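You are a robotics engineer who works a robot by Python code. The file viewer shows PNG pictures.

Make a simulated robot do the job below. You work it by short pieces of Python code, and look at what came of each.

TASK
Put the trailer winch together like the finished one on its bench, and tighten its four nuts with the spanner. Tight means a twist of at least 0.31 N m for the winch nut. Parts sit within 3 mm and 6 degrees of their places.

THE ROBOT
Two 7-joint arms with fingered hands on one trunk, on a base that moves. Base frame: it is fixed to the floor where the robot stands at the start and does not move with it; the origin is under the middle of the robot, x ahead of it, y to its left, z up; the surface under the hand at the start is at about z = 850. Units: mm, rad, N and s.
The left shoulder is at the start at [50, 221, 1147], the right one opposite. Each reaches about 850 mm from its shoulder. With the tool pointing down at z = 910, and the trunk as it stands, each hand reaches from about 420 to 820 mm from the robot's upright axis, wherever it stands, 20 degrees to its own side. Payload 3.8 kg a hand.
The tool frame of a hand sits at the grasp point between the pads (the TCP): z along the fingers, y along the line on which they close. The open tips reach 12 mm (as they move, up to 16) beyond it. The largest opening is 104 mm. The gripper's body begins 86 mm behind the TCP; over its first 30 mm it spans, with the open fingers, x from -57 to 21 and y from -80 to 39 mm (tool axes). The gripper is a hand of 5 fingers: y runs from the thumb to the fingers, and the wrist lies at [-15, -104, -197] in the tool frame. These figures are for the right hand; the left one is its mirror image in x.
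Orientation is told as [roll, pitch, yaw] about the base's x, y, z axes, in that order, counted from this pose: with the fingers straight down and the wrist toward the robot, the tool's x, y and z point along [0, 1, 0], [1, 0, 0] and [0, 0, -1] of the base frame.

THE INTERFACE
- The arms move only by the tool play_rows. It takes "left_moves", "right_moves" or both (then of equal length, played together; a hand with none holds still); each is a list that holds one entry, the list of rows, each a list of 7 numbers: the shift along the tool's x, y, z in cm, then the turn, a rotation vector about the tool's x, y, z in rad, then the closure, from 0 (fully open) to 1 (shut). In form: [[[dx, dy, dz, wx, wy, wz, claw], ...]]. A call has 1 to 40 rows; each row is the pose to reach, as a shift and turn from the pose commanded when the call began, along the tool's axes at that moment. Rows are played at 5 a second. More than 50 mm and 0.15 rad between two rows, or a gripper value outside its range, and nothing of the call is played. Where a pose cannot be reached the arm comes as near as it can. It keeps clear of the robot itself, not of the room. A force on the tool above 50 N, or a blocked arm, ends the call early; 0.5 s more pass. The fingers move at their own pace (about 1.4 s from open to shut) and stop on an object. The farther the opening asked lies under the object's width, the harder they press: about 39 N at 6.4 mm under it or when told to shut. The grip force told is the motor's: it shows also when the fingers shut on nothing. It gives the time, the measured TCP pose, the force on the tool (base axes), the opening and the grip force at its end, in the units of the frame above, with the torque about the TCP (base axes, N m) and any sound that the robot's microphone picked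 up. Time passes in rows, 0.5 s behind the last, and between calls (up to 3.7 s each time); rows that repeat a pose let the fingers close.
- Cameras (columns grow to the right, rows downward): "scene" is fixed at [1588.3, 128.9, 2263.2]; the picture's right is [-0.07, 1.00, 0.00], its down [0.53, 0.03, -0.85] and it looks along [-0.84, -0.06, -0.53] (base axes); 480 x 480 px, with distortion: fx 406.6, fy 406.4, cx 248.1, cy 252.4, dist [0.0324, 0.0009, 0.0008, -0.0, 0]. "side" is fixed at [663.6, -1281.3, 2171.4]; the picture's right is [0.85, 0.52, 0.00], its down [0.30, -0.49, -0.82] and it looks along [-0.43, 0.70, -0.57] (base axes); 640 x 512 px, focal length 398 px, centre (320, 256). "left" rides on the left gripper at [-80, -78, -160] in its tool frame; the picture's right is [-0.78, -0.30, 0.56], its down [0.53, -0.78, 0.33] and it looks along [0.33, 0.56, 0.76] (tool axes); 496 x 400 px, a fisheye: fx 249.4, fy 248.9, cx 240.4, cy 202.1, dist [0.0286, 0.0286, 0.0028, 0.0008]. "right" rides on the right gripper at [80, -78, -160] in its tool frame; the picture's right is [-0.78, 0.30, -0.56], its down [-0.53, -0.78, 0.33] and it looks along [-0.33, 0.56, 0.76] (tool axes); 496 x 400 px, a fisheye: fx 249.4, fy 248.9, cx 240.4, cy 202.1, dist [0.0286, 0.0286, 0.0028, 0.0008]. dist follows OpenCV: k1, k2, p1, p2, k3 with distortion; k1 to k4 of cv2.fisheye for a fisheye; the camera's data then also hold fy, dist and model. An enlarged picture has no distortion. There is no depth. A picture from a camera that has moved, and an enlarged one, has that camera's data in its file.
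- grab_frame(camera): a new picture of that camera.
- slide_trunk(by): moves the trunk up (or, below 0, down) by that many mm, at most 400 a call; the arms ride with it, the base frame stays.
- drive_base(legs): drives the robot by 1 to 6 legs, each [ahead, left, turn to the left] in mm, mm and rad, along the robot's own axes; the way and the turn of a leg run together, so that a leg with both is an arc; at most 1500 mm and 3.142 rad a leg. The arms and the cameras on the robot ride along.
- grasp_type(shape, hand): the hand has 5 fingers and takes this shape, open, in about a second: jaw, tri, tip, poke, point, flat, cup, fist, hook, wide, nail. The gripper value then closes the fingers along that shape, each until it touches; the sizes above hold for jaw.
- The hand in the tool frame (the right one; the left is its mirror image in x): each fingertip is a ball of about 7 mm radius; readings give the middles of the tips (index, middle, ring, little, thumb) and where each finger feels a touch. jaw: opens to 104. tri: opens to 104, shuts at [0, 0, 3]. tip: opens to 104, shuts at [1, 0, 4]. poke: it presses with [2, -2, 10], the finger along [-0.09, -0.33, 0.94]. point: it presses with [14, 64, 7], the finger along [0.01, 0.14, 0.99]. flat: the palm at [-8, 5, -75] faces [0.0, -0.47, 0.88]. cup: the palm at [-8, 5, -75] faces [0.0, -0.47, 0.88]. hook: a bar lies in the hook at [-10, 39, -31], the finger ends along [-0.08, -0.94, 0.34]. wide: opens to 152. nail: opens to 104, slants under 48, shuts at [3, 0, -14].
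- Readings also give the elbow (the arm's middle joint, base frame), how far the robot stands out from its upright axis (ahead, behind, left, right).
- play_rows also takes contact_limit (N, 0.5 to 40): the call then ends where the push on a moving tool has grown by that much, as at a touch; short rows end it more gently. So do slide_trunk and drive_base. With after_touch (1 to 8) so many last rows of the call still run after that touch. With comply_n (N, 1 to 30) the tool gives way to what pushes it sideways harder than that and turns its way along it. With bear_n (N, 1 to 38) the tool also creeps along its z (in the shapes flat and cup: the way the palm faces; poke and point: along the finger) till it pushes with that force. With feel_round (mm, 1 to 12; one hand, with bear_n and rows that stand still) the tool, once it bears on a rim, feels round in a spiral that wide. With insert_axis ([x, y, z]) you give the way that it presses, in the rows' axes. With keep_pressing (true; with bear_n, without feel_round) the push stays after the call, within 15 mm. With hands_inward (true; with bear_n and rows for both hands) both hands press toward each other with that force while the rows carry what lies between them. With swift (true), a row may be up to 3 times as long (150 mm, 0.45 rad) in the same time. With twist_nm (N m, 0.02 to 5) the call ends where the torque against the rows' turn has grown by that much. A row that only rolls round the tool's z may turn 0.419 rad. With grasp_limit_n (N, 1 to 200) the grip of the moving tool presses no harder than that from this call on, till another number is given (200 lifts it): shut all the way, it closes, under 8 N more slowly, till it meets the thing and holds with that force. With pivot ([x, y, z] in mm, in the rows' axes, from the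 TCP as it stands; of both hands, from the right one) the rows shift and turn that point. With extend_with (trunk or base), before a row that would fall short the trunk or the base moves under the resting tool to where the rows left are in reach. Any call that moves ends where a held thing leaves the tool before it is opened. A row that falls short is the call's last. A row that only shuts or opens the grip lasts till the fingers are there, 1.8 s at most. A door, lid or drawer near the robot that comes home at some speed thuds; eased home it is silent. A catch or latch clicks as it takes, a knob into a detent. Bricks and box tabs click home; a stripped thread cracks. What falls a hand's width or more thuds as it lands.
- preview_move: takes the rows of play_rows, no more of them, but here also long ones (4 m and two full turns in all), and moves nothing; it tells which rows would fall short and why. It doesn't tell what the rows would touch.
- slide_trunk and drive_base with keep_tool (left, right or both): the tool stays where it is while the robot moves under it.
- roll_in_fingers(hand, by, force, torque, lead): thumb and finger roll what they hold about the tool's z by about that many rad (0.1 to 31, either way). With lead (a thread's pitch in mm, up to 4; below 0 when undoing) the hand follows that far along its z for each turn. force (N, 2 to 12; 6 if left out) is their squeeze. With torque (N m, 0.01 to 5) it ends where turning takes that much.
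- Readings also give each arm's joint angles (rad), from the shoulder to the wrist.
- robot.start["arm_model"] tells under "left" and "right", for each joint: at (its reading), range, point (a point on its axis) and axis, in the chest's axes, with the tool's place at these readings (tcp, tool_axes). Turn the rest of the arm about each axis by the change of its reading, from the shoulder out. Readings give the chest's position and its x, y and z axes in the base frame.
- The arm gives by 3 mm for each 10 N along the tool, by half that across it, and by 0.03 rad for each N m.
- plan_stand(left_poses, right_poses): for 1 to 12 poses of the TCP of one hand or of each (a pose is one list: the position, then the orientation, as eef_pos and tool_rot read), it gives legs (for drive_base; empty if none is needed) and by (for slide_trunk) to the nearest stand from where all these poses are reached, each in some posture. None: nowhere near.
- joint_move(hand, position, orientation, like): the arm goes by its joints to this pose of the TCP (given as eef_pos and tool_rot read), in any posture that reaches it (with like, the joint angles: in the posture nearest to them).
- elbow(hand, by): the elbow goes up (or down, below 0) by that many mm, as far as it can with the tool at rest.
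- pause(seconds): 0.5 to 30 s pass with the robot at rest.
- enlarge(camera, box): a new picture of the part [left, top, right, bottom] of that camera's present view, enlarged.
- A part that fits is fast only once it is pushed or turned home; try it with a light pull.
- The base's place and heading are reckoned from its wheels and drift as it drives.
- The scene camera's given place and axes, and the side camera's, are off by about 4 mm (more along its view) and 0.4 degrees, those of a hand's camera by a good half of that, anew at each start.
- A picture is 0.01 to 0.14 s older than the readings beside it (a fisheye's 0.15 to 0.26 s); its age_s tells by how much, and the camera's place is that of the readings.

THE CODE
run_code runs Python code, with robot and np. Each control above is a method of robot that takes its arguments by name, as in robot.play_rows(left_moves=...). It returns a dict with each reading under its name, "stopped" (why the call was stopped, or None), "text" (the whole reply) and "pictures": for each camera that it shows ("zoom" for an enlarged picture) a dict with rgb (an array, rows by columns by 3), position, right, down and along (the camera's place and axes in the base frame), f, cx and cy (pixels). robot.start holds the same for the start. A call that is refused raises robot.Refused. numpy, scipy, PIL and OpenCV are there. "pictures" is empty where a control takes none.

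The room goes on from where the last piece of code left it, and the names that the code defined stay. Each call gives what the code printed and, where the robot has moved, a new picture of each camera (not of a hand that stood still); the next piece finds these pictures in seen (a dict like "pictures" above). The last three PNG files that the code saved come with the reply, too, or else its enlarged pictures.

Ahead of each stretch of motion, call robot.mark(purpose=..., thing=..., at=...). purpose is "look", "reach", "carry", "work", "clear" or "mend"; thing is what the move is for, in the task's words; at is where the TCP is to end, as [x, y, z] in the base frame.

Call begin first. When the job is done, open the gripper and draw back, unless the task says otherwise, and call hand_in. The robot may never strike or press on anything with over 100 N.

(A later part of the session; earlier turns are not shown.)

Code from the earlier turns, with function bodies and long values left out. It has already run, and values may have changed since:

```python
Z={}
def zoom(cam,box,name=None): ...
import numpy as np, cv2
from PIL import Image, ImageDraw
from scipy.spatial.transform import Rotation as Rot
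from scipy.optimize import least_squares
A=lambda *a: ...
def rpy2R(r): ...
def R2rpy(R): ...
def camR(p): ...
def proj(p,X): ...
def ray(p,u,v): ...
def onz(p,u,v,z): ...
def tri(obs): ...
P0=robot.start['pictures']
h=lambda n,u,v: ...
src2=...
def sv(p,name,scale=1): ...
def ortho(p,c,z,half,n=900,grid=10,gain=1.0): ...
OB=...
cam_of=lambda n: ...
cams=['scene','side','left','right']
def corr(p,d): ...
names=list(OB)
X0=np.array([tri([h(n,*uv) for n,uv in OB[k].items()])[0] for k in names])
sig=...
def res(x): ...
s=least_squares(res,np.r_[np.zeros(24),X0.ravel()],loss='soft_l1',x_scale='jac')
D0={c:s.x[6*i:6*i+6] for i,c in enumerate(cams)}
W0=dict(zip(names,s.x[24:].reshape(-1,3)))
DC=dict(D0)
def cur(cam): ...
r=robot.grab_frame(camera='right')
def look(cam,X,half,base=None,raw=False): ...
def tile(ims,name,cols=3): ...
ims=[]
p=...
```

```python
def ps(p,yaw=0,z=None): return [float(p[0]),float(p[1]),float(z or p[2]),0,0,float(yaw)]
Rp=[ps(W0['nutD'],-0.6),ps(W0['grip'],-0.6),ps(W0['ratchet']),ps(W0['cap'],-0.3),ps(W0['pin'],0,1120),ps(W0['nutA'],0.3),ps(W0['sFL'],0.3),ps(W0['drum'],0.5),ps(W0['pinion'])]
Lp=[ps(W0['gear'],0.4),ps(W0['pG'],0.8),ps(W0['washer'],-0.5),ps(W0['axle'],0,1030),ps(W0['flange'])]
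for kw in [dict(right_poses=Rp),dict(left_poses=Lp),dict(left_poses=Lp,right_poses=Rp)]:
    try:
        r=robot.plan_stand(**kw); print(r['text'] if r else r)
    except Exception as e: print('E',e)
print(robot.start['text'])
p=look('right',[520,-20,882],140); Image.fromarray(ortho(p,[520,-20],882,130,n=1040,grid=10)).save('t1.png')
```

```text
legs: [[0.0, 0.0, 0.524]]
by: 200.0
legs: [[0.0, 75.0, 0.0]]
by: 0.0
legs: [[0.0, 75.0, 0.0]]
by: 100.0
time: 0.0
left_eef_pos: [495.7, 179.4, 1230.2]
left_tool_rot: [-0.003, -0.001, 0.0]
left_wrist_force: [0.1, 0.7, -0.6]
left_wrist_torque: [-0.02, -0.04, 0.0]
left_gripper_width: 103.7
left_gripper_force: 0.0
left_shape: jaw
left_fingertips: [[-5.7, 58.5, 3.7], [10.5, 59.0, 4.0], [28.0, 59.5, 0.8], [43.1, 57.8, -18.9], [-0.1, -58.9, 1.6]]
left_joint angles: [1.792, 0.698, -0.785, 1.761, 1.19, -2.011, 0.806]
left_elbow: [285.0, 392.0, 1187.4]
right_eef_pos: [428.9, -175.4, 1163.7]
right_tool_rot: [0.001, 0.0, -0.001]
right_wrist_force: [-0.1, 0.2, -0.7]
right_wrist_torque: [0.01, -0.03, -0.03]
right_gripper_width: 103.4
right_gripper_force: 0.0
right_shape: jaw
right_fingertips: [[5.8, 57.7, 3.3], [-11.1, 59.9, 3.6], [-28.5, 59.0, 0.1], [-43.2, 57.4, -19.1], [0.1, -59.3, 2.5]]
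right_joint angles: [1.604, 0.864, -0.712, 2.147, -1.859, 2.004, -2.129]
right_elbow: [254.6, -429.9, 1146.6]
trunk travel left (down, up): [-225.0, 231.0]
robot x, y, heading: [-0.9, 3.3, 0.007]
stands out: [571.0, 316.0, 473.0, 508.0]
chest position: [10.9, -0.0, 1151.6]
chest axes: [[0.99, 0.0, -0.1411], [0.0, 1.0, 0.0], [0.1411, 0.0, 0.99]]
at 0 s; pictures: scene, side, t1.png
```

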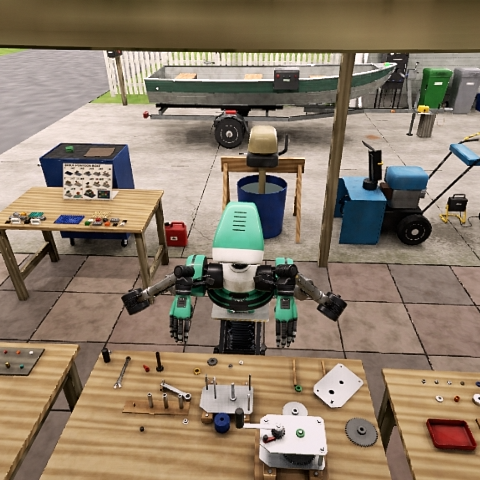

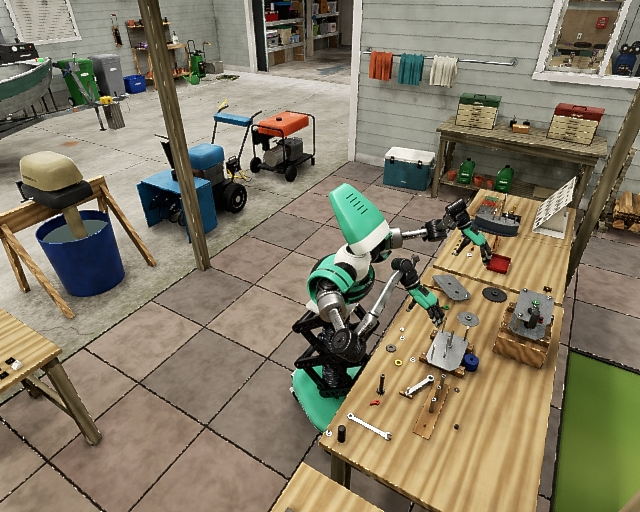

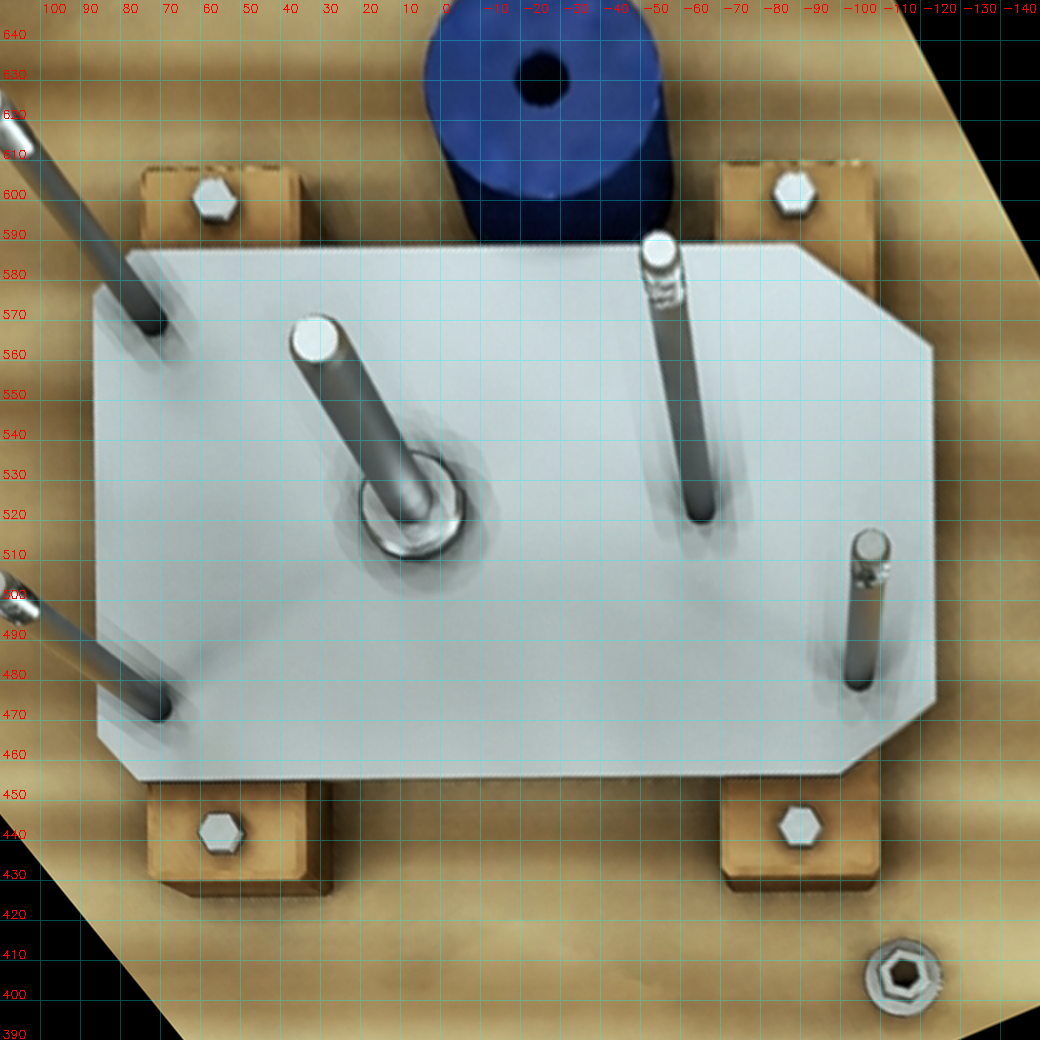

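```python
src3=r'''
S=robot.start
AM=robot.start['arm_model']
def fk(hand,q,chest=None,pts=False):
    m=AM[hand]; R=np.eye(3); t=np.zeros(3); P=[]
    for i in range(7):
        a=A(m['axis'][i]); a/=np.linalg.norm(a); p=A(m['point'][i]); P.append(R@p+t)
        Ri=cv2.Rodrigues(a*(q[i]-m['at'][i]))[0]
        t=R@(p-Ri@p)+t; R=R@Ri
    pos=R@A(m['tcp'])+t; Rt=R@A(m['tool_axes']).T
    cp,cR=chest or (A(S['chest position']),A(S['chest axes']).T)
    if pts: return cR@pos+cp,cR@Rt,np.array([cR@x+cp for x in P])
    return cR@pos+cp,cR@Rt
def ik(hand,pos,R,q0,chest=None,w=0.02):
    rg=A(AM[hand]['range']); mid=rg.mean(1); hw=(rg[:,1]-rg[:,0])/2
    def f(q):
        p,Rr=fk(hand,q,chest); return np.r_[(p-pos)/10,cv2.Rodrigues(Rr@R.T)[0].ravel()*20,w*(q-q0),0.3*((q-mid)/hw)**5]
    s=least_squares(f,np.clip(q0,rg[:,0]+1e-3,rg[:,1]-1e-3),bounds=(rg[:,0],rg[:,1]))
    return s.x,np.linalg.norm(s.fun[:3])*10,np.linalg.norm(s.fun[3:6])/20,np.minimum(s.x-rg[:,0],rg[:,1]-s.x)
def tcp(hand): return A(S[hand+'_eef_pos']),rpy2R(S[hand+'_tool_rot'])
def Ry(yaw,pitch=0,roll=0): return rpy2R([roll,pitch,yaw])
def rel(p0,Ra,p,R,c): return [float(v) for v in np.r_[Ra.T@(A(p)-p0)/10,Rot.from_matrix(Ra.T@R).as_rotvec(),c]]
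'''
open('geo.py','a').write(src3); exec(src3)
def prev(hand,poses):
    p0,Ra=tcp(hand)
    rows=[rel(p0,Ra,p,R,0) for p,R in poses]
    return robot.preview_move(**{hand+'_moves':[rows]})['text']
for hand,k,yaws in [('right','washer',[0,0.5,1.0,1.5]),('left','washer',[0,-0.5,-1,-1.5]),('right','ratchet',[0,.5]),('left','gear',[0,.5]),('right','nutD',[0,-.6]),('right','cap',[0]),('left','pG',[0.74]),('right','drum',[1.0,1.5])]:
    for y in yaws:
        X=W0[k]+[0,0,-3]
        q,e,er,mg=ik(hand,X,Ry(y),A(S[hand+'_joint angles']))
        print(hand,k,y,q,round(e,1),round(mg.min(),2),'|',prev(hand,[(X+[0,0,120],Ry(y)),(X,Ry(y))]))
```

```text
right washer 0 [ 2.02  0.15 -2.09  2.37 -2.21  1.45 -0.79] 0.0 0.14 | every row is in reach
right fingertips at the last pose, as now bent (base frame): [[362.0, 28.0, 849.0], [363.0, 11.0, 848.0], [363.0, -6.0, 852.0], [361.0, -20.0, 871.0], [245.0, 22.0, 850.0]]
right washer 0.5 [ 1.79  0.49 -2.01  2.46 -2.52  1.28 -1.45] 0.1 0.06 | right hand would fall short: row 1, 2 (row 1: joint 4 at its end (1 is at the shoulder); short by 65.0 mm and 0.105 rad; another posture of the arm reaches the last pose; with extend_with the robot looks for a place from which the rows are in reach)
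right fingertips at the last pose, as now bent (base frame): [[352.0, 56.0, 849.0], [361.0, 41.0, 848.0], [369.0, 26.0, 852.0], [375.0, 12.0, 871.0], [252.0, -6.0, 850.0]]
right washer 1.0 [ 1.56  0.74 -1.82  2.43 -2.4   0.98 -2.23] 0.1 0.09 | every row is in reach
right fingertips at the last pose, as now bent (base frame): [[330.0, 75.0, 849.0], [345.0, 66.0, 848.0], [360.0, 57.0, 852.0], [371.0, 47.0, 871.0], [272.0, -27.0, 850.0]]
right washer 1.5 [ 2.31  0.39 -2.45  2.29 -2.    0.15 -2.54] 0.1 0.12 | right hand would fall short: row 1, 2 (row 1: joint 7 at its end (1 is at the shoulder); short by 11.0 mm and 0.07 rad; another posture of the arm reaches the last pose; with extend_with the robot looks for a place from which the rows are in reach)
right fingertips at the last pose, as now bent (base frame): [[302.0, 81.0, 849.0], [319.0, 81.0, 848.0], [336.0, 79.0, 852.0], [351.0, 76.0, 871.0], [300.0, -36.0, 850.0]]
left washer 0 [ 1.79  0.45 -2.02  2.49  0.72 -1.61  2.15] 0.1 0.02 | left hand would fall short: row 1, 2 (row 1: joint 4 at its end (1 is at the shoulder); short by 66.0 mm and 0.0 rad; another posture of the arm reaches the last pose; with extend_with the robot looks for a place from which the rows are in reach)
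left fingertips at the last pose, as now bent (base frame): [[360.0, 17.0, 849.0], [361.0, 34.0, 848.0], [362.0, 51.0, 852.0], [359.0, 66.0, 871.0], [243.0, 23.0, 850.0]]
left washer -0.5 [ 1.52  0.75 -1.82  2.51  0.57 -1.33  1.4 ] 8.4 0.0 | left hand would fall short: row 1, 2 (row 1: joint 4 at its end (1 is at the shoulder); short by 89.0 mm and 0.14 rad; the last pose is in reach with the trunk moved by 50.0 mm; with extend_with the robot looks for a place from which the rows are in reach)
left fingertips at the last pose, as now bent (base frame): [[350.0, -10.0, 849.0], [359.0, 5.0, 848.0], [368.0, 19.0, 852.0], [373.0, 34.0, 871.0], [251.0, 52.0, 850.0]]
left washer -1 [ 1.03  0.95 -1.34  2.5   0.76 -1.1   0.54] 0.1 0.01 | left hand would fall short: row 1, 2 (row 1: joint 4 at its end (1 is at the shoulder); short by 57.0 mm and 0.157 rad; another posture of the arm reaches the last pose; with extend_with the robot looks for a place from which the rows are in reach)
left fingertips at the last pose, as now bent (base frame): [[329.0, -29.0, 849.0], [343.0, -20.0, 848.0], [358.0, -12.0, 852.0], [369.0, -1.0, 871.0], [270.0, 73.0, 850.0]]
left washer -1.5 [ 1.04  0.94 -1.25  2.35  1.24 -1.03 -0.2 ] 0.0 0.16 | every row is in reach
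left fingertips at the last pose, as now bent (base frame): [[300.0, -35.0, 849.0], [317.0, -35.0, 848.0], [334.0, -34.0, 852.0], [349.0, -30.0, 871.0], [298.0, 82.0, 850.0]]
right ratchet 0 [ 1.81  0.74 -2.06  2.51 -2.4   1.51 -1.23] 27.4 0.0 | right hand would fall short: row 1, 2 (row 1: joint 4 at its end (1 is at the shoulder); short by 114.0 mm and 0.0 rad; the last pose is in reach with the trunk moved by 100.0 mm; with extend_with the robot looks for a place from which the rows are in reach)
right fingertips at the last pose, as now bent (base frame): [[365.0, -102.0, 851.0], [366.0, -119.0, 850.0], [366.0, -136.0, 854.0], [364.0, -151.0, 873.0], [248.0, -108.0, 852.0]]
right ratchet 0.5 [ 1.5   1.15 -1.77  2.51 -2.37  1.07 -2.11] 28.9 0.0 | right hand would fall short: row 1, 2 (row 1: joint 4 at its end (1 is at the shoulder); short by 113.0 mm and 0.227 rad; the last pose is in reach with the trunk moved by 100.0 mm; with extend_with the robot looks for a place from which the rows are in reach)
right fingertips at the last pose, as now bent (base frame): [[355.0, -75.0, 851.0], [364.0, -89.0, 850.0], [372.0, -104.0, 854.0], [377.0, -118.0, 873.0], [255.0, -136.0, 852.0]]
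left gear 0 [ 0.83  0.9  -0.31  1.16  1.   -1.12 -0.16] 0.0 0.89 | every row is in reach
left fingertips at the last pose, as now bent (base frame): [[670.0, 495.0, 863.0], [671.0, 512.0, 862.0], [672.0, 529.0, 866.0], [669.0, 544.0, 885.0], [553.0, 501.0, 864.0]]
left gear 0.5 [ 0.85  0.95 -0.49  1.29  0.7  -1.17  0.58] 0.0 0.83 | every row is in reach
left fingertips at the last pose, as now bent (base frame): [[666.0, 524.0, 863.0], [659.0, 539.0, 862.0], [651.0, 554.0, 866.0], [642.0, 566.0, 886.0], [560.0, 473.0, 864.0]]
right nutD 0 [ 0.15  2.31 -1.23  1.89 -2.23 -0.47 -2.18] 0.0 0.25 | right hand would fall short: row 1, 2 (row 1: joint 7 at its end (1 is at the shoulder); short by 158.0 mm and 0.0 rad; another posture of the arm reaches the last pose; with extend_with the robot looks for a place from which the rows are in reach)
right fingertips at the last pose, as now bent (base frame): [[332.0, -582.0, 851.0], [333.0, -599.0, 850.0], [333.0, -616.0, 854.0], [331.0, -631.0, 873.0], [215.0, -589.0, 852.0]]
right nutD -0.6 [ 0.99  2.25 -1.53  2.11 -2.16  0.38 -2.11] 0.0 0.32 | every row is in reach
right fingertips at the last pose, as now bent (base frame): [[326.0, -616.0, 851.0], [317.0, -631.0, 850.0], [307.0, -645.0, 854.0], [297.0, -656.0, 873.0], [226.0, -555.0, 852.0]]
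right cap 0 [ 1.67  0.95 -1.78  1.34 -1.89  0.75 -2.56] 0.0 0.45 | every row is in reach
right fingertips at the last pose, as now bent (base frame): [[712.0, -324.0, 852.0], [713.0, -341.0, 851.0], [713.0, -358.0, 855.0], [711.0, -373.0, 874.0], [595.0, -330.0, 853.0]]
left pG 0.74 [ 1.03  1.81 -1.26  2.24  0.76 -1.07  1.53] 0.0 0.27 | every row is in reach
left fingertips at the last pose, as now bent (base frame): [[440.0, 491.0, 858.0], [429.0, 505.0, 857.0], [418.0, 518.0, 861.0], [406.0, 527.0, 880.0], [349.0, 417.0, 859.0]]
right drum 1.0 [ 1.88  0.49 -1.99  1.46 -1.57  0.58 -3.  ] 13.7 0.0 | right hand would fall short: row 1, 2 (row 1: joint 7 at its end (1 is at the shoulder); short by 62.0 mm and 0.209 rad; another posture of the arm reaches the last pose; with extend_with the robot looks for a place from which the rows are in reach)
right fingertips at the last pose, as now bent (base frame): [[650.0, 25.0, 888.0], [664.0, 17.0, 887.0], [679.0, 8.0, 891.0], [690.0, -2.0, 910.0], [592.0, -77.0, 889.0]]
right drum 1.5 [ 1.98  0.17 -2.57  0.93 -2.86 -0.9  -1.68] 4.8 0.0 | right hand would fall short: row 1, 2 (row 1: joint 7 at its end (1 is at the shoulder); short by 132.0 mm and 0.681 rad; another posture of the arm reaches the last pose; with extend_with the robot looks for a place from which the rows are in reach)
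right fingertips at the last pose, as now bent (base frame): [[621.0, 31.0, 888.0], [638.0, 31.0, 887.0], [655.0, 30.0, 891.0], [670.0, 27.0, 910.0], [619.0, -86.0, 889.0]]
at 0 s; pictures: scene, side
```

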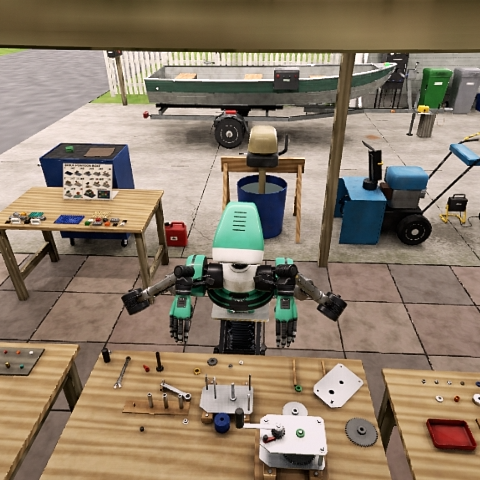

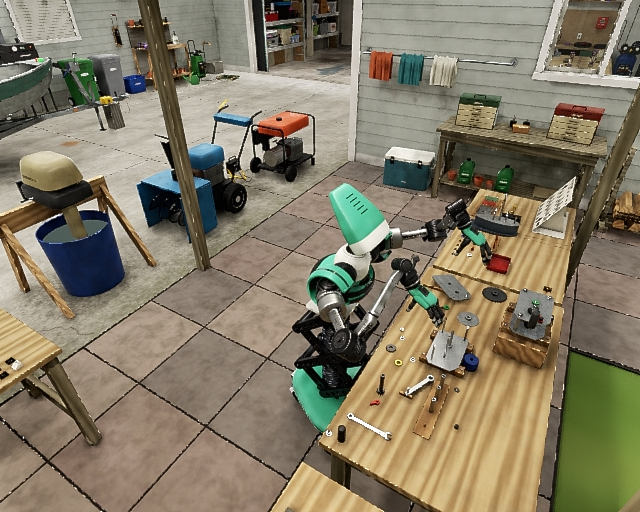

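```python
cp0,cR0=A(S['chest position']),A(S['chest axes']).T
qR=A(S['right_joint angles']); qL=A(S['left_joint angles']); qRf=qR+A(0,0,0,0,np.pi,-2*qR[5],np.pi)
print(fk('right',qR)[0],fk('right',qRf)[0])
T=[('right','washer',0.3,0),('right','ratchet',0,0),('right','ratchet',0.4,0),('right','pinion',0,0),('right','nutD',-0.6,0),('right','cap',0,0),('right','pin',0,110),('right','pin',0.5,110),('right','sFL',0.3,80),('right','sNR',0,0),('right','sNR',0.8,0),('right','sNR',-0.6,0),('right','drum',1.2,0),('left','drum',-1.2,0),('left','gear',0.3,0),('left','pG',0.74,0),('left','axle',0,60),('left','washer',-0.4,0)]
for dx,dz in [(0,100),(-60,60),(-100,0),(-100,60),(-130,0)]:
    print('stand',dx,dz)
    for hand,k,y,dzz in T:
        ch=(cp0+[dx,0,dz],cR0)
        o=[]
        for q0 in ([qR,qRf] if hand=='right' else [qL]):
            q,e,er,mg=ik(hand,W0[k]+[0,0,dzz],Ry(y),q0,ch)
            o.append('e%.0f m%.2f j%d el%.2f'%(e,mg.min(),mg.argmin()+1,q[3]))
        print('  ',hand[0],k,y,' | '.join(o))
```

```text
[ 428.55 -175.12 1163.58] [ 428.59 -175.15 1163.58]
stand 0 100
   r washer 0.3 e0 m0.16 j5 el2.26 | e0 m0.25 j4 el2.26
   r ratchet 0 e0 m0.00 j5 el2.46 | e0 m0.05 j4 el2.46
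   r ratchet 0.4 e6 m0.00 j5 el2.46 | e0 m0.04 j4 el2.48
   r pinion 0 e0 m0.04 j4 el2.47 | e0 m0.04 j4 el2.47
   r nutD -0.6 e0 m0.37 j5 el1.96 | e0 m0.55 j4 el1.96
   r cap 0 e0 m0.50 j7 el1.18 | e0 m1.13 j6 el1.18
   r pin 0 e0 m0.57 j4 el1.95 | e0 m0.57 j4 el1.95
   r pin 0.5 e0 m0.58 j7 el1.93 | e0 m0.59 j4 el1.93
   r sFL 0.3 e0 m0.67 j2 el1.52 | e0 m0.68 j2 el1.52
   r sNR 0 e0 m0.37 j4 el2.14 | e0 m0.37 j4 el2.14
   r sNR 0.8 e0 m0.25 j7 el2.03 | e0 m0.48 j4 el2.03
   r sNR -0.6 e0 m0.48 j6 el2.02 | e0 m0.43 j6 el2.02
   r drum 1.2 e21 m0.00 j7 el1.41 | e0 m0.72 j2 el0.95
   l drum -1.2 e0 m0.57 j2 el0.85
   l gear 0.3 e0 m1.07 j4 el1.10
   l pG 0.74 e0 m0.42 j4 el2.09
   l axle 0 e0 m0.63 j6 el1.86
   l washer -0.4 e0 m0.15 j4 el2.36
stand -60 60
   r washer 0.3 e0 m0.27 j5 el2.21 | e0 m0.30 j4 el2.21
   r ratchet 0 e0 m0.10 j4 el2.41 | e0 m0.10 j4 el2.41
   r ratchet 0.4 e0 m0.10 j4 el2.41 | e0 m0.10 j4 el2.41
   r pinion 0 e0 m0.18 j4 el2.33 | e0 m0.18 j4 el2.33
   r nutD -0.6 e0 m0.53 j5 el1.93 | e0 m0.58 j4 el1.93
   r cap 0 e0 m0.16 j7 el0.83 | e0 m0.79 j4 el0.82
   r pin 0 e0 m0.69 j6 el1.66 | e0 m0.65 j6 el1.66
   r pin 0.5 e0 m0.39 j7 el1.63 | e0 m0.78 j6 el1.63
   r sFL 0.3 e0 m0.57 j2 el1.21 | e0 m0.57 j2 el1.21
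   r sNR 0 e0 m0.57 j4 el1.94 | e0 m0.57 j4 el1.94
   r sNR 0.8 e0 m0.02 j7 el1.81 | e0 m0.71 j4 el1.81
   r sNR -0.6 e0 m0.51 j6 el1.81 | e0 m0.47 j6 el1.81
   r drum 1.2 e31 m0.00 j7 el1.28 | e2 m0.19 j4 el0.22
   l drum -1.2 e7 m0.17 j4 el0.20
   l gear 0.3 e0 m0.71 j4 el0.74
   l pG 0.74 e0 m0.53 j4 el1.98
   l axle 0 e0 m0.67 j6 el1.62
   l washer -0.4 e0 m0.21 j4 el2.31
stand -100 0
   r washer 0.3 e0 m0.33 j4 el2.18 | e0 m0.33 j4 el2.18
   r ratchet 0 e0 m0.13 j4 el2.38 | e0 m0.13 j4 el2.38
   r ratchet 0.4 e0 m0.14 j4 el2.38 | e0 m0.13 j4 el2.38
   r pinion 0 e0 m0.30 j4 el2.22 | e0 m0.30 j4 el2.22
   r nutD -0.6 e0 m0.55 j2 el1.92 | e0 m0.59 j4 el1.92
   r cap 0 e4 m0.00 j7 el0.58 | e0 m0.40 j4 el0.44
   r pin 0 e0 m0.67 j6 el1.39 | e0 m0.63 j6 el1.39
   r pin 0.5 e0 m0.21 j7 el1.34 | e0 m0.74 j6 el1.34
   r sFL 0.3 e0 m0.43 j2 el0.87 | e0 m0.42 j2 el0.87
   r sNR 0 e0 m0.74 j4 el1.77 | e0 m0.70 j6 el1.77
   r sNR 0.8 e4 m0.00 j7 el1.68 | e0 m0.85 j6 el1.63
   r sNR -0.6 e0 m0.51 j6 el1.65 | e0 m0.49 j6 el1.65
   r drum 1.2 e38 m0.00 j7 el1.23 | e17 m0.16 j4 el0.20
   l drum -1.2 e21 m0.16 j4 el0.19
   l gear 0.3 e1 m0.22 j4 el0.26
   l pG 0.74 e0 m0.60 j4 el1.91
   l axle 0 e0 m0.68 j6 el1.39
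   l washer -0.4 e0 m0.23 j4 el2.28
stand -100 60
   r washer 0.3 e0 m0.30 j5 el2.10 | e0 m0.41 j4 el2.10
   r ratchet 0 e0 m0.20 j5 el2.29 | e0 m0.22 j4 el2.29
   r ratchet 0.4 e0 m0.23 j4 el2.29 | e0 m0.23 j4 el2.29
   r pinion 0 e0 m0.32 j4 el2.20 | e0 m0.32 j4 el2.20
   r nutD -0.6 e0 m0.57 j5 el1.84 | e0 m0.67 j4 el1.85
   r cap 0 e8 m0.00 j7 el0.50 | e4 m0.17 j4 el0.21
   r pin 0 e0 m0.73 j6 el1.47 | e0 m0.67 j6 el1.47
   r pin 0.5 e0 m0.27 j7 el1.43 | e0 m0.79 j6 el1.43
   r sFL 0.3 e0 m0.45 j2 el0.94 | e0 m0.45 j2 el0.94
   r sNR 0 e0 m0.70 j5 el1.77 | e0 m0.73 j6 el1.77
   r sNR 0.8 e3 m0.00 j7 el1.66 | e0 m0.88 j6 el1.62
   r sNR -0.6 e0 m0.55 j6 el1.64 | e0 m0.50 j6 el1.64
   r drum 1.2 e38 m0.00 j7 el1.15 | e21 m0.16 j4 el0.19
   l drum -1.2 e26 m0.16 j4 el0.19
   l gear 0.3 e7 m0.17 j4 el0.20
   l pG 0.74 e0 m0.68 j4 el1.84
   l axle 0 e0 m0.70 j6 el1.43
   l washer -0.4 e0 m0.32 j4 el2.19
stand -130 0
   r washer 0.3 e0 m0.42 j4 el2.09 | e0 m0.42 j4 el2.09
   r ratchet 0 e0 m0.23 j4 el2.29 | e0 m0.23 j4 el2.29
   r ratchet 0.4 e0 m0.24 j4 el2.28 | e0 m0.24 j4 el2.28
   r pinion 0 e0 m0.40 j4 el2.11 | e0 m0.40 j4 el2.11
   r nutD -0.6 e0 m0.59 j2 el1.85 | e0 m0.66 j2 el1.85
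   r cap 0 e16 m0.00 j7 el0.45 | e14 m0.16 j4 el0.20
   r pin 0 e0 m0.70 j6 el1.22 | e0 m0.65 j6 el1.22
   r pin 0.5 e0 m0.12 j7 el1.16 | e0 m0.74 j6 el1.16
   r sFL 0.3 e0 m0.26 j2 el0.52 | e0 m0.26 j2 el0.52
   r sNR 0 e0 m0.83 j6 el1.64 | e0 m0.72 j6 el1.64
   r sNR 0.8 e8 m0.00 j7 el1.57 | e0 m0.83 j6 el1.47
   r sNR -0.6 e0 m0.54 j6 el1.50 | e0 m0.51 j6 el1.50
   r drum 1.2 e45 m0.00 j7 el1.13 | e31 m0.16 j4 el0.19
   l drum -1.2 e36 m0.16 j4 el0.19
   l gear 0.3 e16 m0.16 j4 el0.19
   l pG 0.74 e0 m0.72 j4 el1.80
   l axle 0 e0 m0.67 j2 el1.22
   l washer -0.4 e0 m0.33 j4 el2.18
at 0 s; pictures: none, as the robot has not moved
```

```python
src4=r'''
def upd(r,show=True,hand=None):
    global S
    S=dict(S); S.update({k:v for k,v in r.items() if k!='pictures'})
    if show:
        for hd in ([hand] if hand else ['left','right']):
            print(hd[0].upper(),'t',S['time'],'pos',S[hd+'_eef_pos'],'rot',S[hd+'_tool_rot'],'F',S[hd+'_wrist_force'],'T',S[hd+'_wrist_torque'],'w',S[hd+'_gripper_width'],'gf',S[hd+'_gripper_force'])
        if r.get('stopped'): print('STOPPED:',r['stopped'])
        std=('time','left_','right_','trunk travel','robot x','stands out','chest')
        ex=[l for l in r['text'].split('\n') if not l.startswith(std) or 'touch' in l or 'mean' in l]
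        if ex: print('   ',' | '.join(ex))
    return r
def path(p0,Ra,c0,wps,v=42.,wv=0.13,rad=35.,ease=True,minrows=2):
    """wps: list of (pos,R,claw); corners are rounded; returns poses per row"""
    P=[A(p0)]+[A(w[0]) for w in wps]; Rs=[Ra]+[w[1] for w in wps]; C=[c0]+[w[2] for w in wps]
    rv=[Rot.from_matrix(Ra.T@R).as_rotvec() for R in Rs]
    K=np.array([np.r_[p,r,c] for p,r,c in zip(P,rv,C)])
    def d(a,b): return max(np.linalg.norm(b[:3]-a[:3])/v,np.linalg.norm(b[3:6]-a[3:6])/wv,1e-6)
    pts=[K[0]]
    for i in range(1,len(K)-1):
        la=np.linalg.norm(K[i,:3]-K[i-1,:3]); lb=np.linalg.norm(K[i+1,:3]-K[i,:3])
        r_=rad[i-1] if hasattr(rad,'__len__') else rad
        fa=min(0.5,r_/max(la,1e-6)); fb=min(0.5,r_/max(lb,1e-6))
        a=K[i]+(K[i-1]-K[i])*fa; b=K[i]+(K[i+1]-K[i])*fb
        for t in np.linspace(0,1,12): pts.append((1-t)**2*a+2*t*(1-t)*K[i]+t*t*b)
    pts.append(K[-1]); pts=np.array(pts)
    s=np.r_[0,np.cumsum([d(pts[i],pts[i+1]) for i in range(len(pts)-1)])]
    L=s[-1]
    n=max(minrows,int(np.ceil(L+(2.0 if ease else 0))))
    if ease:
        sp=np.minimum(1,np.minimum((np.arange(n)+1)/2.5,(n-np.arange(n)-0.3)/2.6))
        while sp.sum()<L:
            n+=1; sp=np.minimum(1,np.minimum((np.arange(n)+1)/2.5,(n-np.arange(n)-0.3)/2.6))
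    else: sp=np.ones(n)
    ss=np.cumsum(sp)/sp.sum()*L
    Q=np.stack([np.interp(ss,s,pts[:,k]) for k in range(7)],1)
    return [(q[:3],Ra@Rot.from_rotvec(q[3:6]).as_matrix(),float(np.clip(q[6],0,1))) for q in Q]
CL={'left':0.,'right':0.}
def rows_for(hand,wps,**k):
    p0,Ra=tcp(hand); c=CL[hand]; W=[]; R=Ra
    for w in wps:
        R=R if len(w)<2 or w[1] is None else w[1]; c=c if len(w)<3 or w[2] is None else w[2]; W.append((w[0],R,c))
    return [rel(p0,Ra,*q) for q in path(p0,Ra,CL[hand],W,**k)]
def play(hand,rows,show=True,**kw):
    r=robot.play_rows(**{hand+'_moves':[rows]},**kw); CL[hand]=rows[-1][6]
    return upd(r,show,hand)
def go(hand,wps,v=42.,wv=0.13,rad=35.,ease=True,hold=0,check=True,minrows=2,show=True,**kw):
    rows=rows_for(hand,wps,v=v,wv=wv,rad=rad,ease=ease,minrows=minrows); rows+=[rows[-1]]*hold
    assert len(rows)<=40,len(rows)
    if check:
        t=robot.preview_move(**{hand+'_moves':[rows]})['text']
        if 'every row is in reach' not in t: raise RuntimeError(t)
    return play(hand,rows,show,**kw)
def go2(lw,rw,v=42.,wv=0.13,rad=35.,**kw):
    a=rows_for('left',lw,v=v,wv=wv,rad=rad); b=rows_for('right',rw,v=v,wv=wv,rad=rad); n=max(len(a),len(b))
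    a+=[a[-1]]*(n-len(a)); b+=[b[-1]]*(n-len(b)); assert n<=40
    t=robot.preview_move(left_moves=[a],right_moves=[b])['text']
    if 'every row is in reach' not in t: raise RuntimeError(t)
    r=robot.play_rows(left_moves=[a],right_moves=[b],**kw); CL['left']=a[-1][6]; CL['right']=b[-1][6]
    return upd(r)
def mark(purpose,thing,at): robot.mark(purpose=purpose,thing=thing,at=[float(round(v,1)) for v in at])
def shape(hand,s):
    r=robot.grasp_type(shape=s,hand=hand); CL[hand]=0.; upd(r,False); print(hand,s,S[hand+'_fingertips'],S[hand+'_gripper_width']); return r
def tips(hand):
    p,R=tcp(hand); return A(S[hand+'_fingertips'])@R.T+p
def cur(cam):
    if cam in ('scene','side'): return P0[cam]
    return robot.grab_frame(camera=cam)['pictures'][cam]
'''
open('geo.py','a').write(src4); exec(src4)
mark('reach','washer',W0['washer'])
r=upd(robot.slide_trunk(by=130,keep_tool='both')); print(r['text'])
shape('right','nail')
```

```text
L t 2.6 pos [493.3, 178.6, 1229.7] rot [-0.003, 0.001, 0.0] F [-0.2, -0.1, -0.1] T [0.01, -0.03, 0.04] w 103.7 gf 0.1
R t 2.6 pos [429.7, -174.6, 1161.9] rot [0.001, 0.001, -0.001] F [-0.1, 0.5, 0.2] T [-0.02, -0.01, 0.01] w 103.4 gf 0.0
time: 2.6
left_eef_pos: [493.3, 178.6, 1229.7]
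left_tool_rot: [-0.003, 0.001, 0.0]
left_wrist_force: [-0.2, -0.1, -0.1]
left_wrist_torque: [0.01, -0.03, 0.04]
left_gripper_width: 103.7
left_gripper_force: 0.1
left_shape: jaw
left_fingertips: [[-5.7, 58.5, 3.7], [10.5, 59.0, 4.0], [28.0, 59.5, 0.8], [43.1, 57.8, -18.9], [-0.1, -58.9, 1.6]]
left_joint angles: [1.398, 0.852, -0.897, 1.943, 1.075, -1.724, 0.867]
left_elbow: [226.2, 425.3, 1259.3]
right_eef_pos: [429.7, -174.6, 1161.9]
right_tool_rot: [0.001, 0.001, -0.001]
right_wrist_force: [-0.1, 0.5, 0.2]
right_wrist_torque: [-0.02, -0.01, 0.01]
right_gripper_width: 103.4
right_gripper_force: 0.0
right_shape: jaw
right_fingertips: [[5.8, 57.7, 3.3], [-11.1, 59.9, 3.6], [-28.5, 59.0, 0.1], [-43.2, 57.4, -19.1], [0.1, -59.3, 2.5]]
right_joint angles: [1.206, 1.028, -0.888, 2.267, -2.101, 1.662, -2.107]
right_elbow: [182.4, -458.9, 1234.5]
trunk travel left (down, up): [-355.0, 101.0]
robot x, y, heading: [-0.9, 3.3, 0.007]
stands out: [571.0, 316.0, 504.0, 533.0]
chest position: [-22.2, -0.2, 1284.4]
chest axes: [[0.9996, 0.0, -0.0291], [0.0, 1.0, 0.0], [0.0291, 0.0, 0.9996]]
right nail [[1.5, 58.1, 2.8], [-9.2, -4.5, -46.2], [-24.5, -7.5, -52.9], [-37.2, -9.0, -57.5], [0.1, -59.3, 2.5]] 103.4
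at 4 s; pictures: scene, side
```

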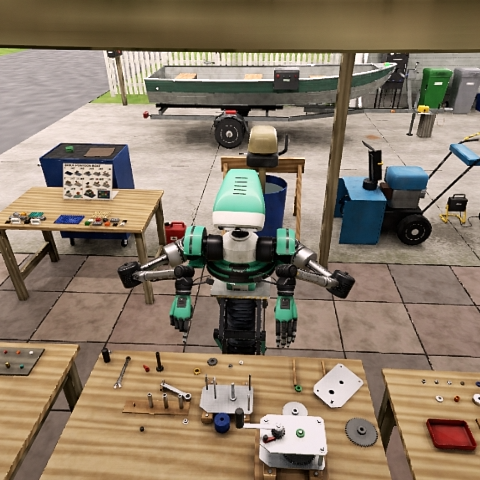

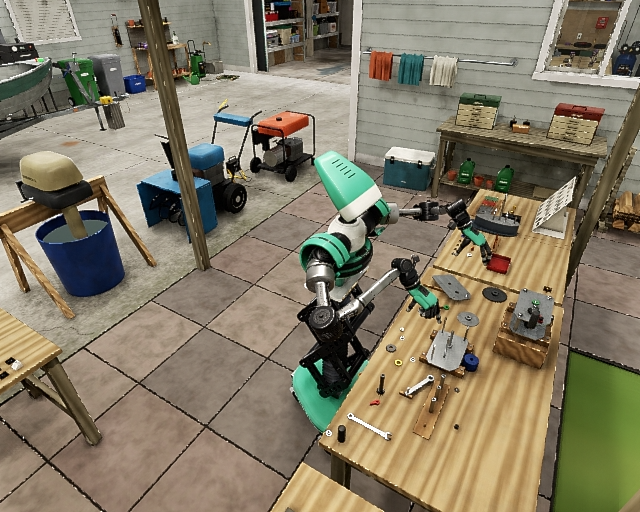

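```python
TZ=848.
X=W0['washer'].copy()
mark('reach','washer',[X[0],X[1],TZ+4])
for y in (0,0.3):
    print(ik('right',A(X[0],X[1],860),Ry(y),A(S['right_joint angles'])))
go('right',[([X[0]+10,X[1]-10,1000],Ry(0.3),0.5),([X[0],X[1],TZ+40],Ry(0.3),0.71)],rad=80)
print(S['right_fingertips'],S['right_joint angles'],S['chest position'])
```

```text
(array([ 1.52,  0.16, -2.25,  2.07, -2.59,  1.4 , -0.86]), np.float64(0.028164542793516656), np.float64(0.0003092941199325634), array([1.45, 0.56, 0.31, 0.45, 0.27, 0.61, 2.14]))
(array([ 1.49,  0.3 , -2.25,  2.12, -2.77,  1.23, -1.15]), np.float64(0.046347032786094276), np.float64(0.0005599125345066053), array([1.48, 0.7 , 0.32, 0.4 , 0.09, 0.78, 1.85]))
R t 6.4 pos [304.2, 21.9, 888.4] rot [0.001, 0.003, 0.301] F [-0.1, -0.5, -0.5] T [-0.01, -0.01, 0.0] w 33.7 gf 5.7
    right joints allow a turn about the tool's z of: [5.585, -1.222]
[[1.9, 23.1, -14.1], [-10.0, -4.3, -46.6], [-25.4, -7.0, -55.5], [-37.2, -8.8, -62.2], [1.8, -24.2, -15.1]] [1.155, 0.515, -1.88, 2.19, -2.855, 1.386, -1.529] [-22.3, -0.2, 1284.3]
at 6 s; pictures: scene, right, side
```

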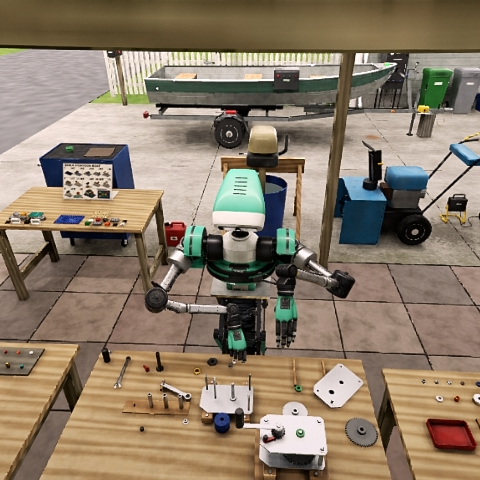

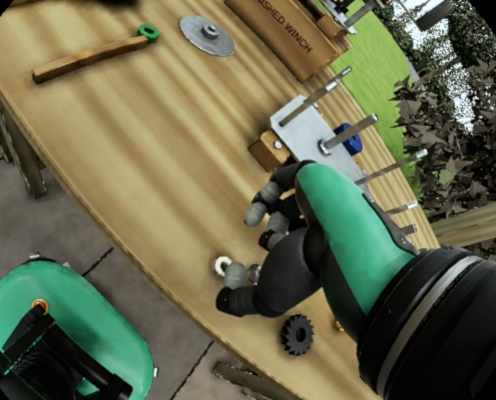

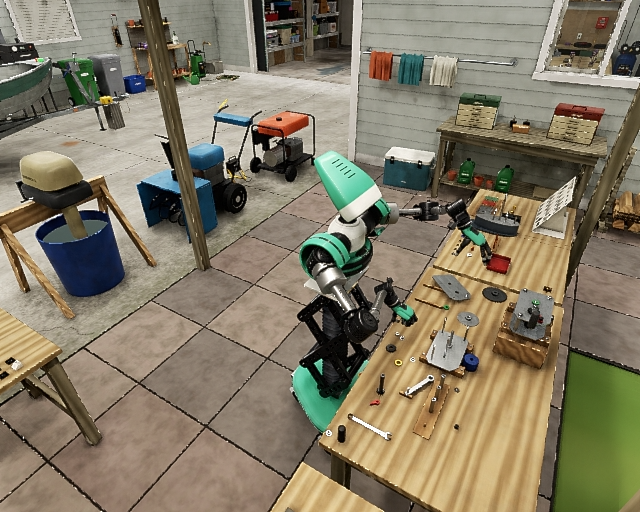

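```python
pr=cur('right')
zoom('right',[190,180,320,330],'w1'); zoom('right',[290,0,390,60],'w2')
sv(Z['w1'],'t1.png',2); sv(Z['w2'],'t2.png',2)
p,R=tcp('right')
a=look('side',p+[0,0,20],70); b=look('scene',p+[0,0,20],70); c=look('left',p,70)
tile([a['rgb'],b['rgb'],c['rgb']],'t3.png')
print(S['right_fingertips'])
```

```text
[[1.9, 23.1, -14.1], [-10.0, -4.3, -46.6], [-25.4, -7.0, -55.5], [-37.2, -8.8, -62.2], [1.8, -24.2, -15.1]]
at 7 s; pictures: t1.png, t2.png, t3.png
```

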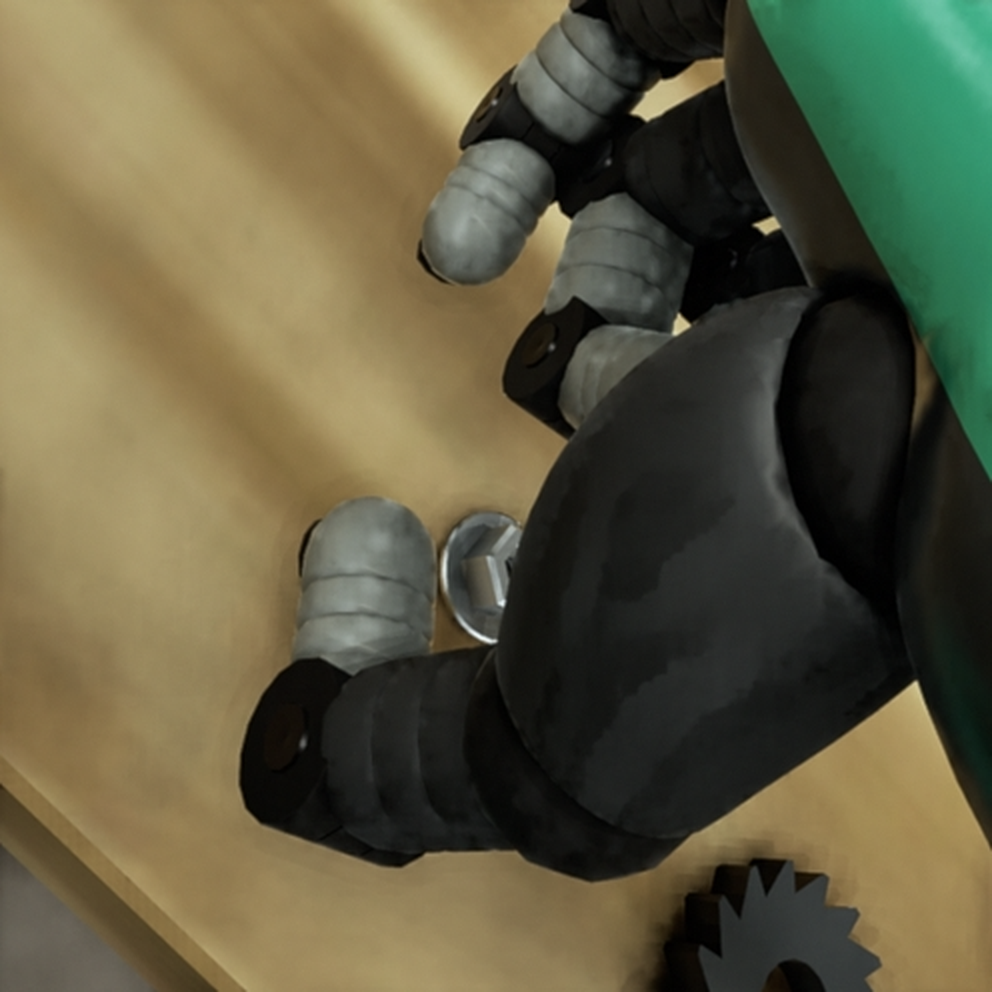

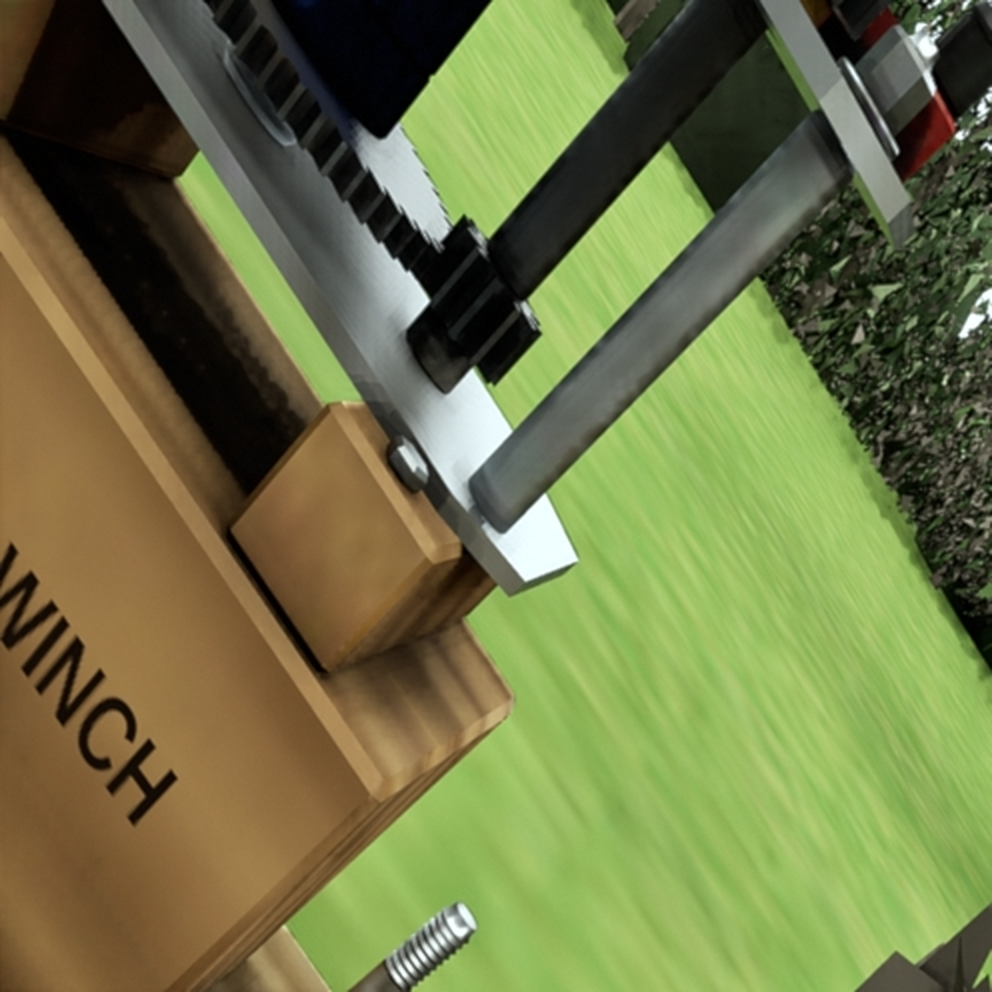

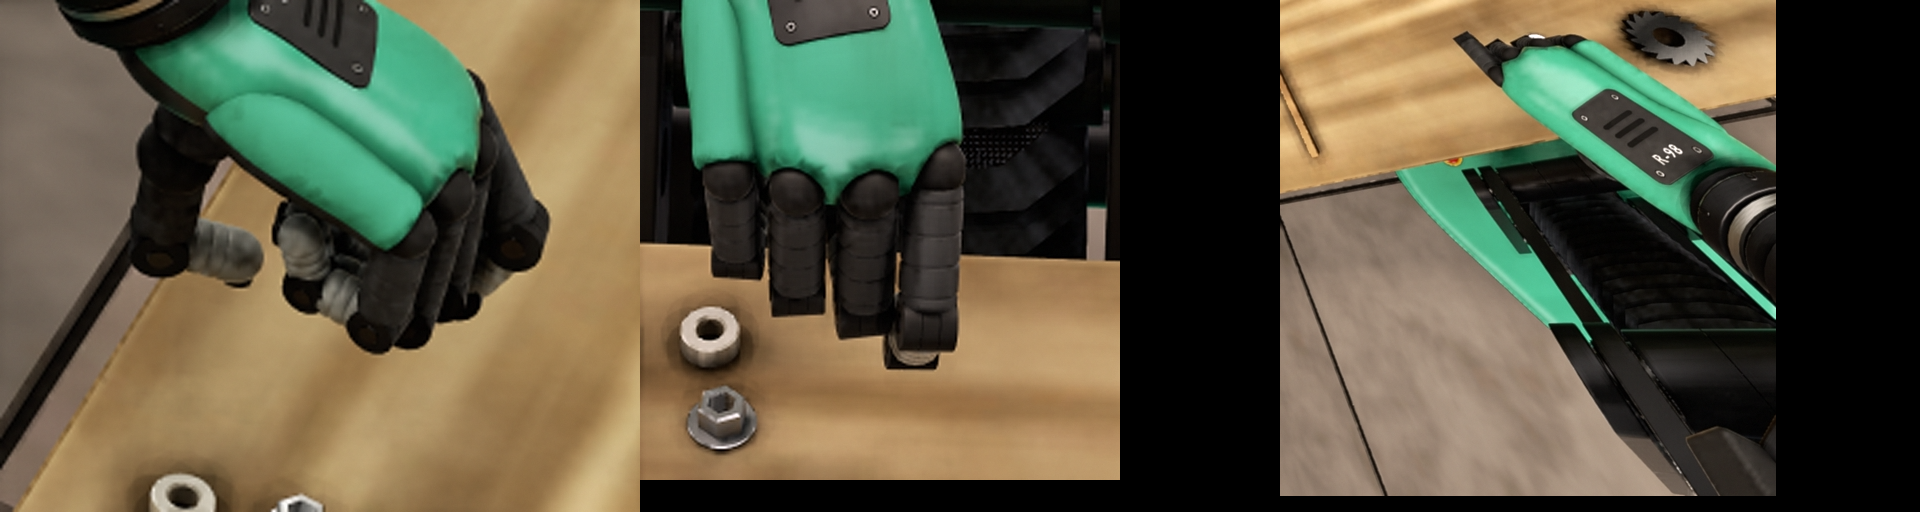

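```python
b=look('scene',[330,0,850],130); a=look('side',[330,0,850],130); c=look('left',[330,0,850],130)
tile([ortho(b,[340,-20],855,110,n=600,grid=20),ortho(a,[340,-20],855,110,n=600,grid=20),ortho(corr(Z['a1'],DC['scene']),[340,-20],855,110,n=600,grid=20),ortho(corr(seen['right'],DC['right']),[340,-20],855,110,n=600,grid=20)],'t1.png',2)
s2=robot.enlarge(camera='scene',box=[90,340,390,480])['pictures']['zoom']; sv(s2,'t2.png',2.5)
```

```text
at 7 s; pictures: t1.png, t2.png
```

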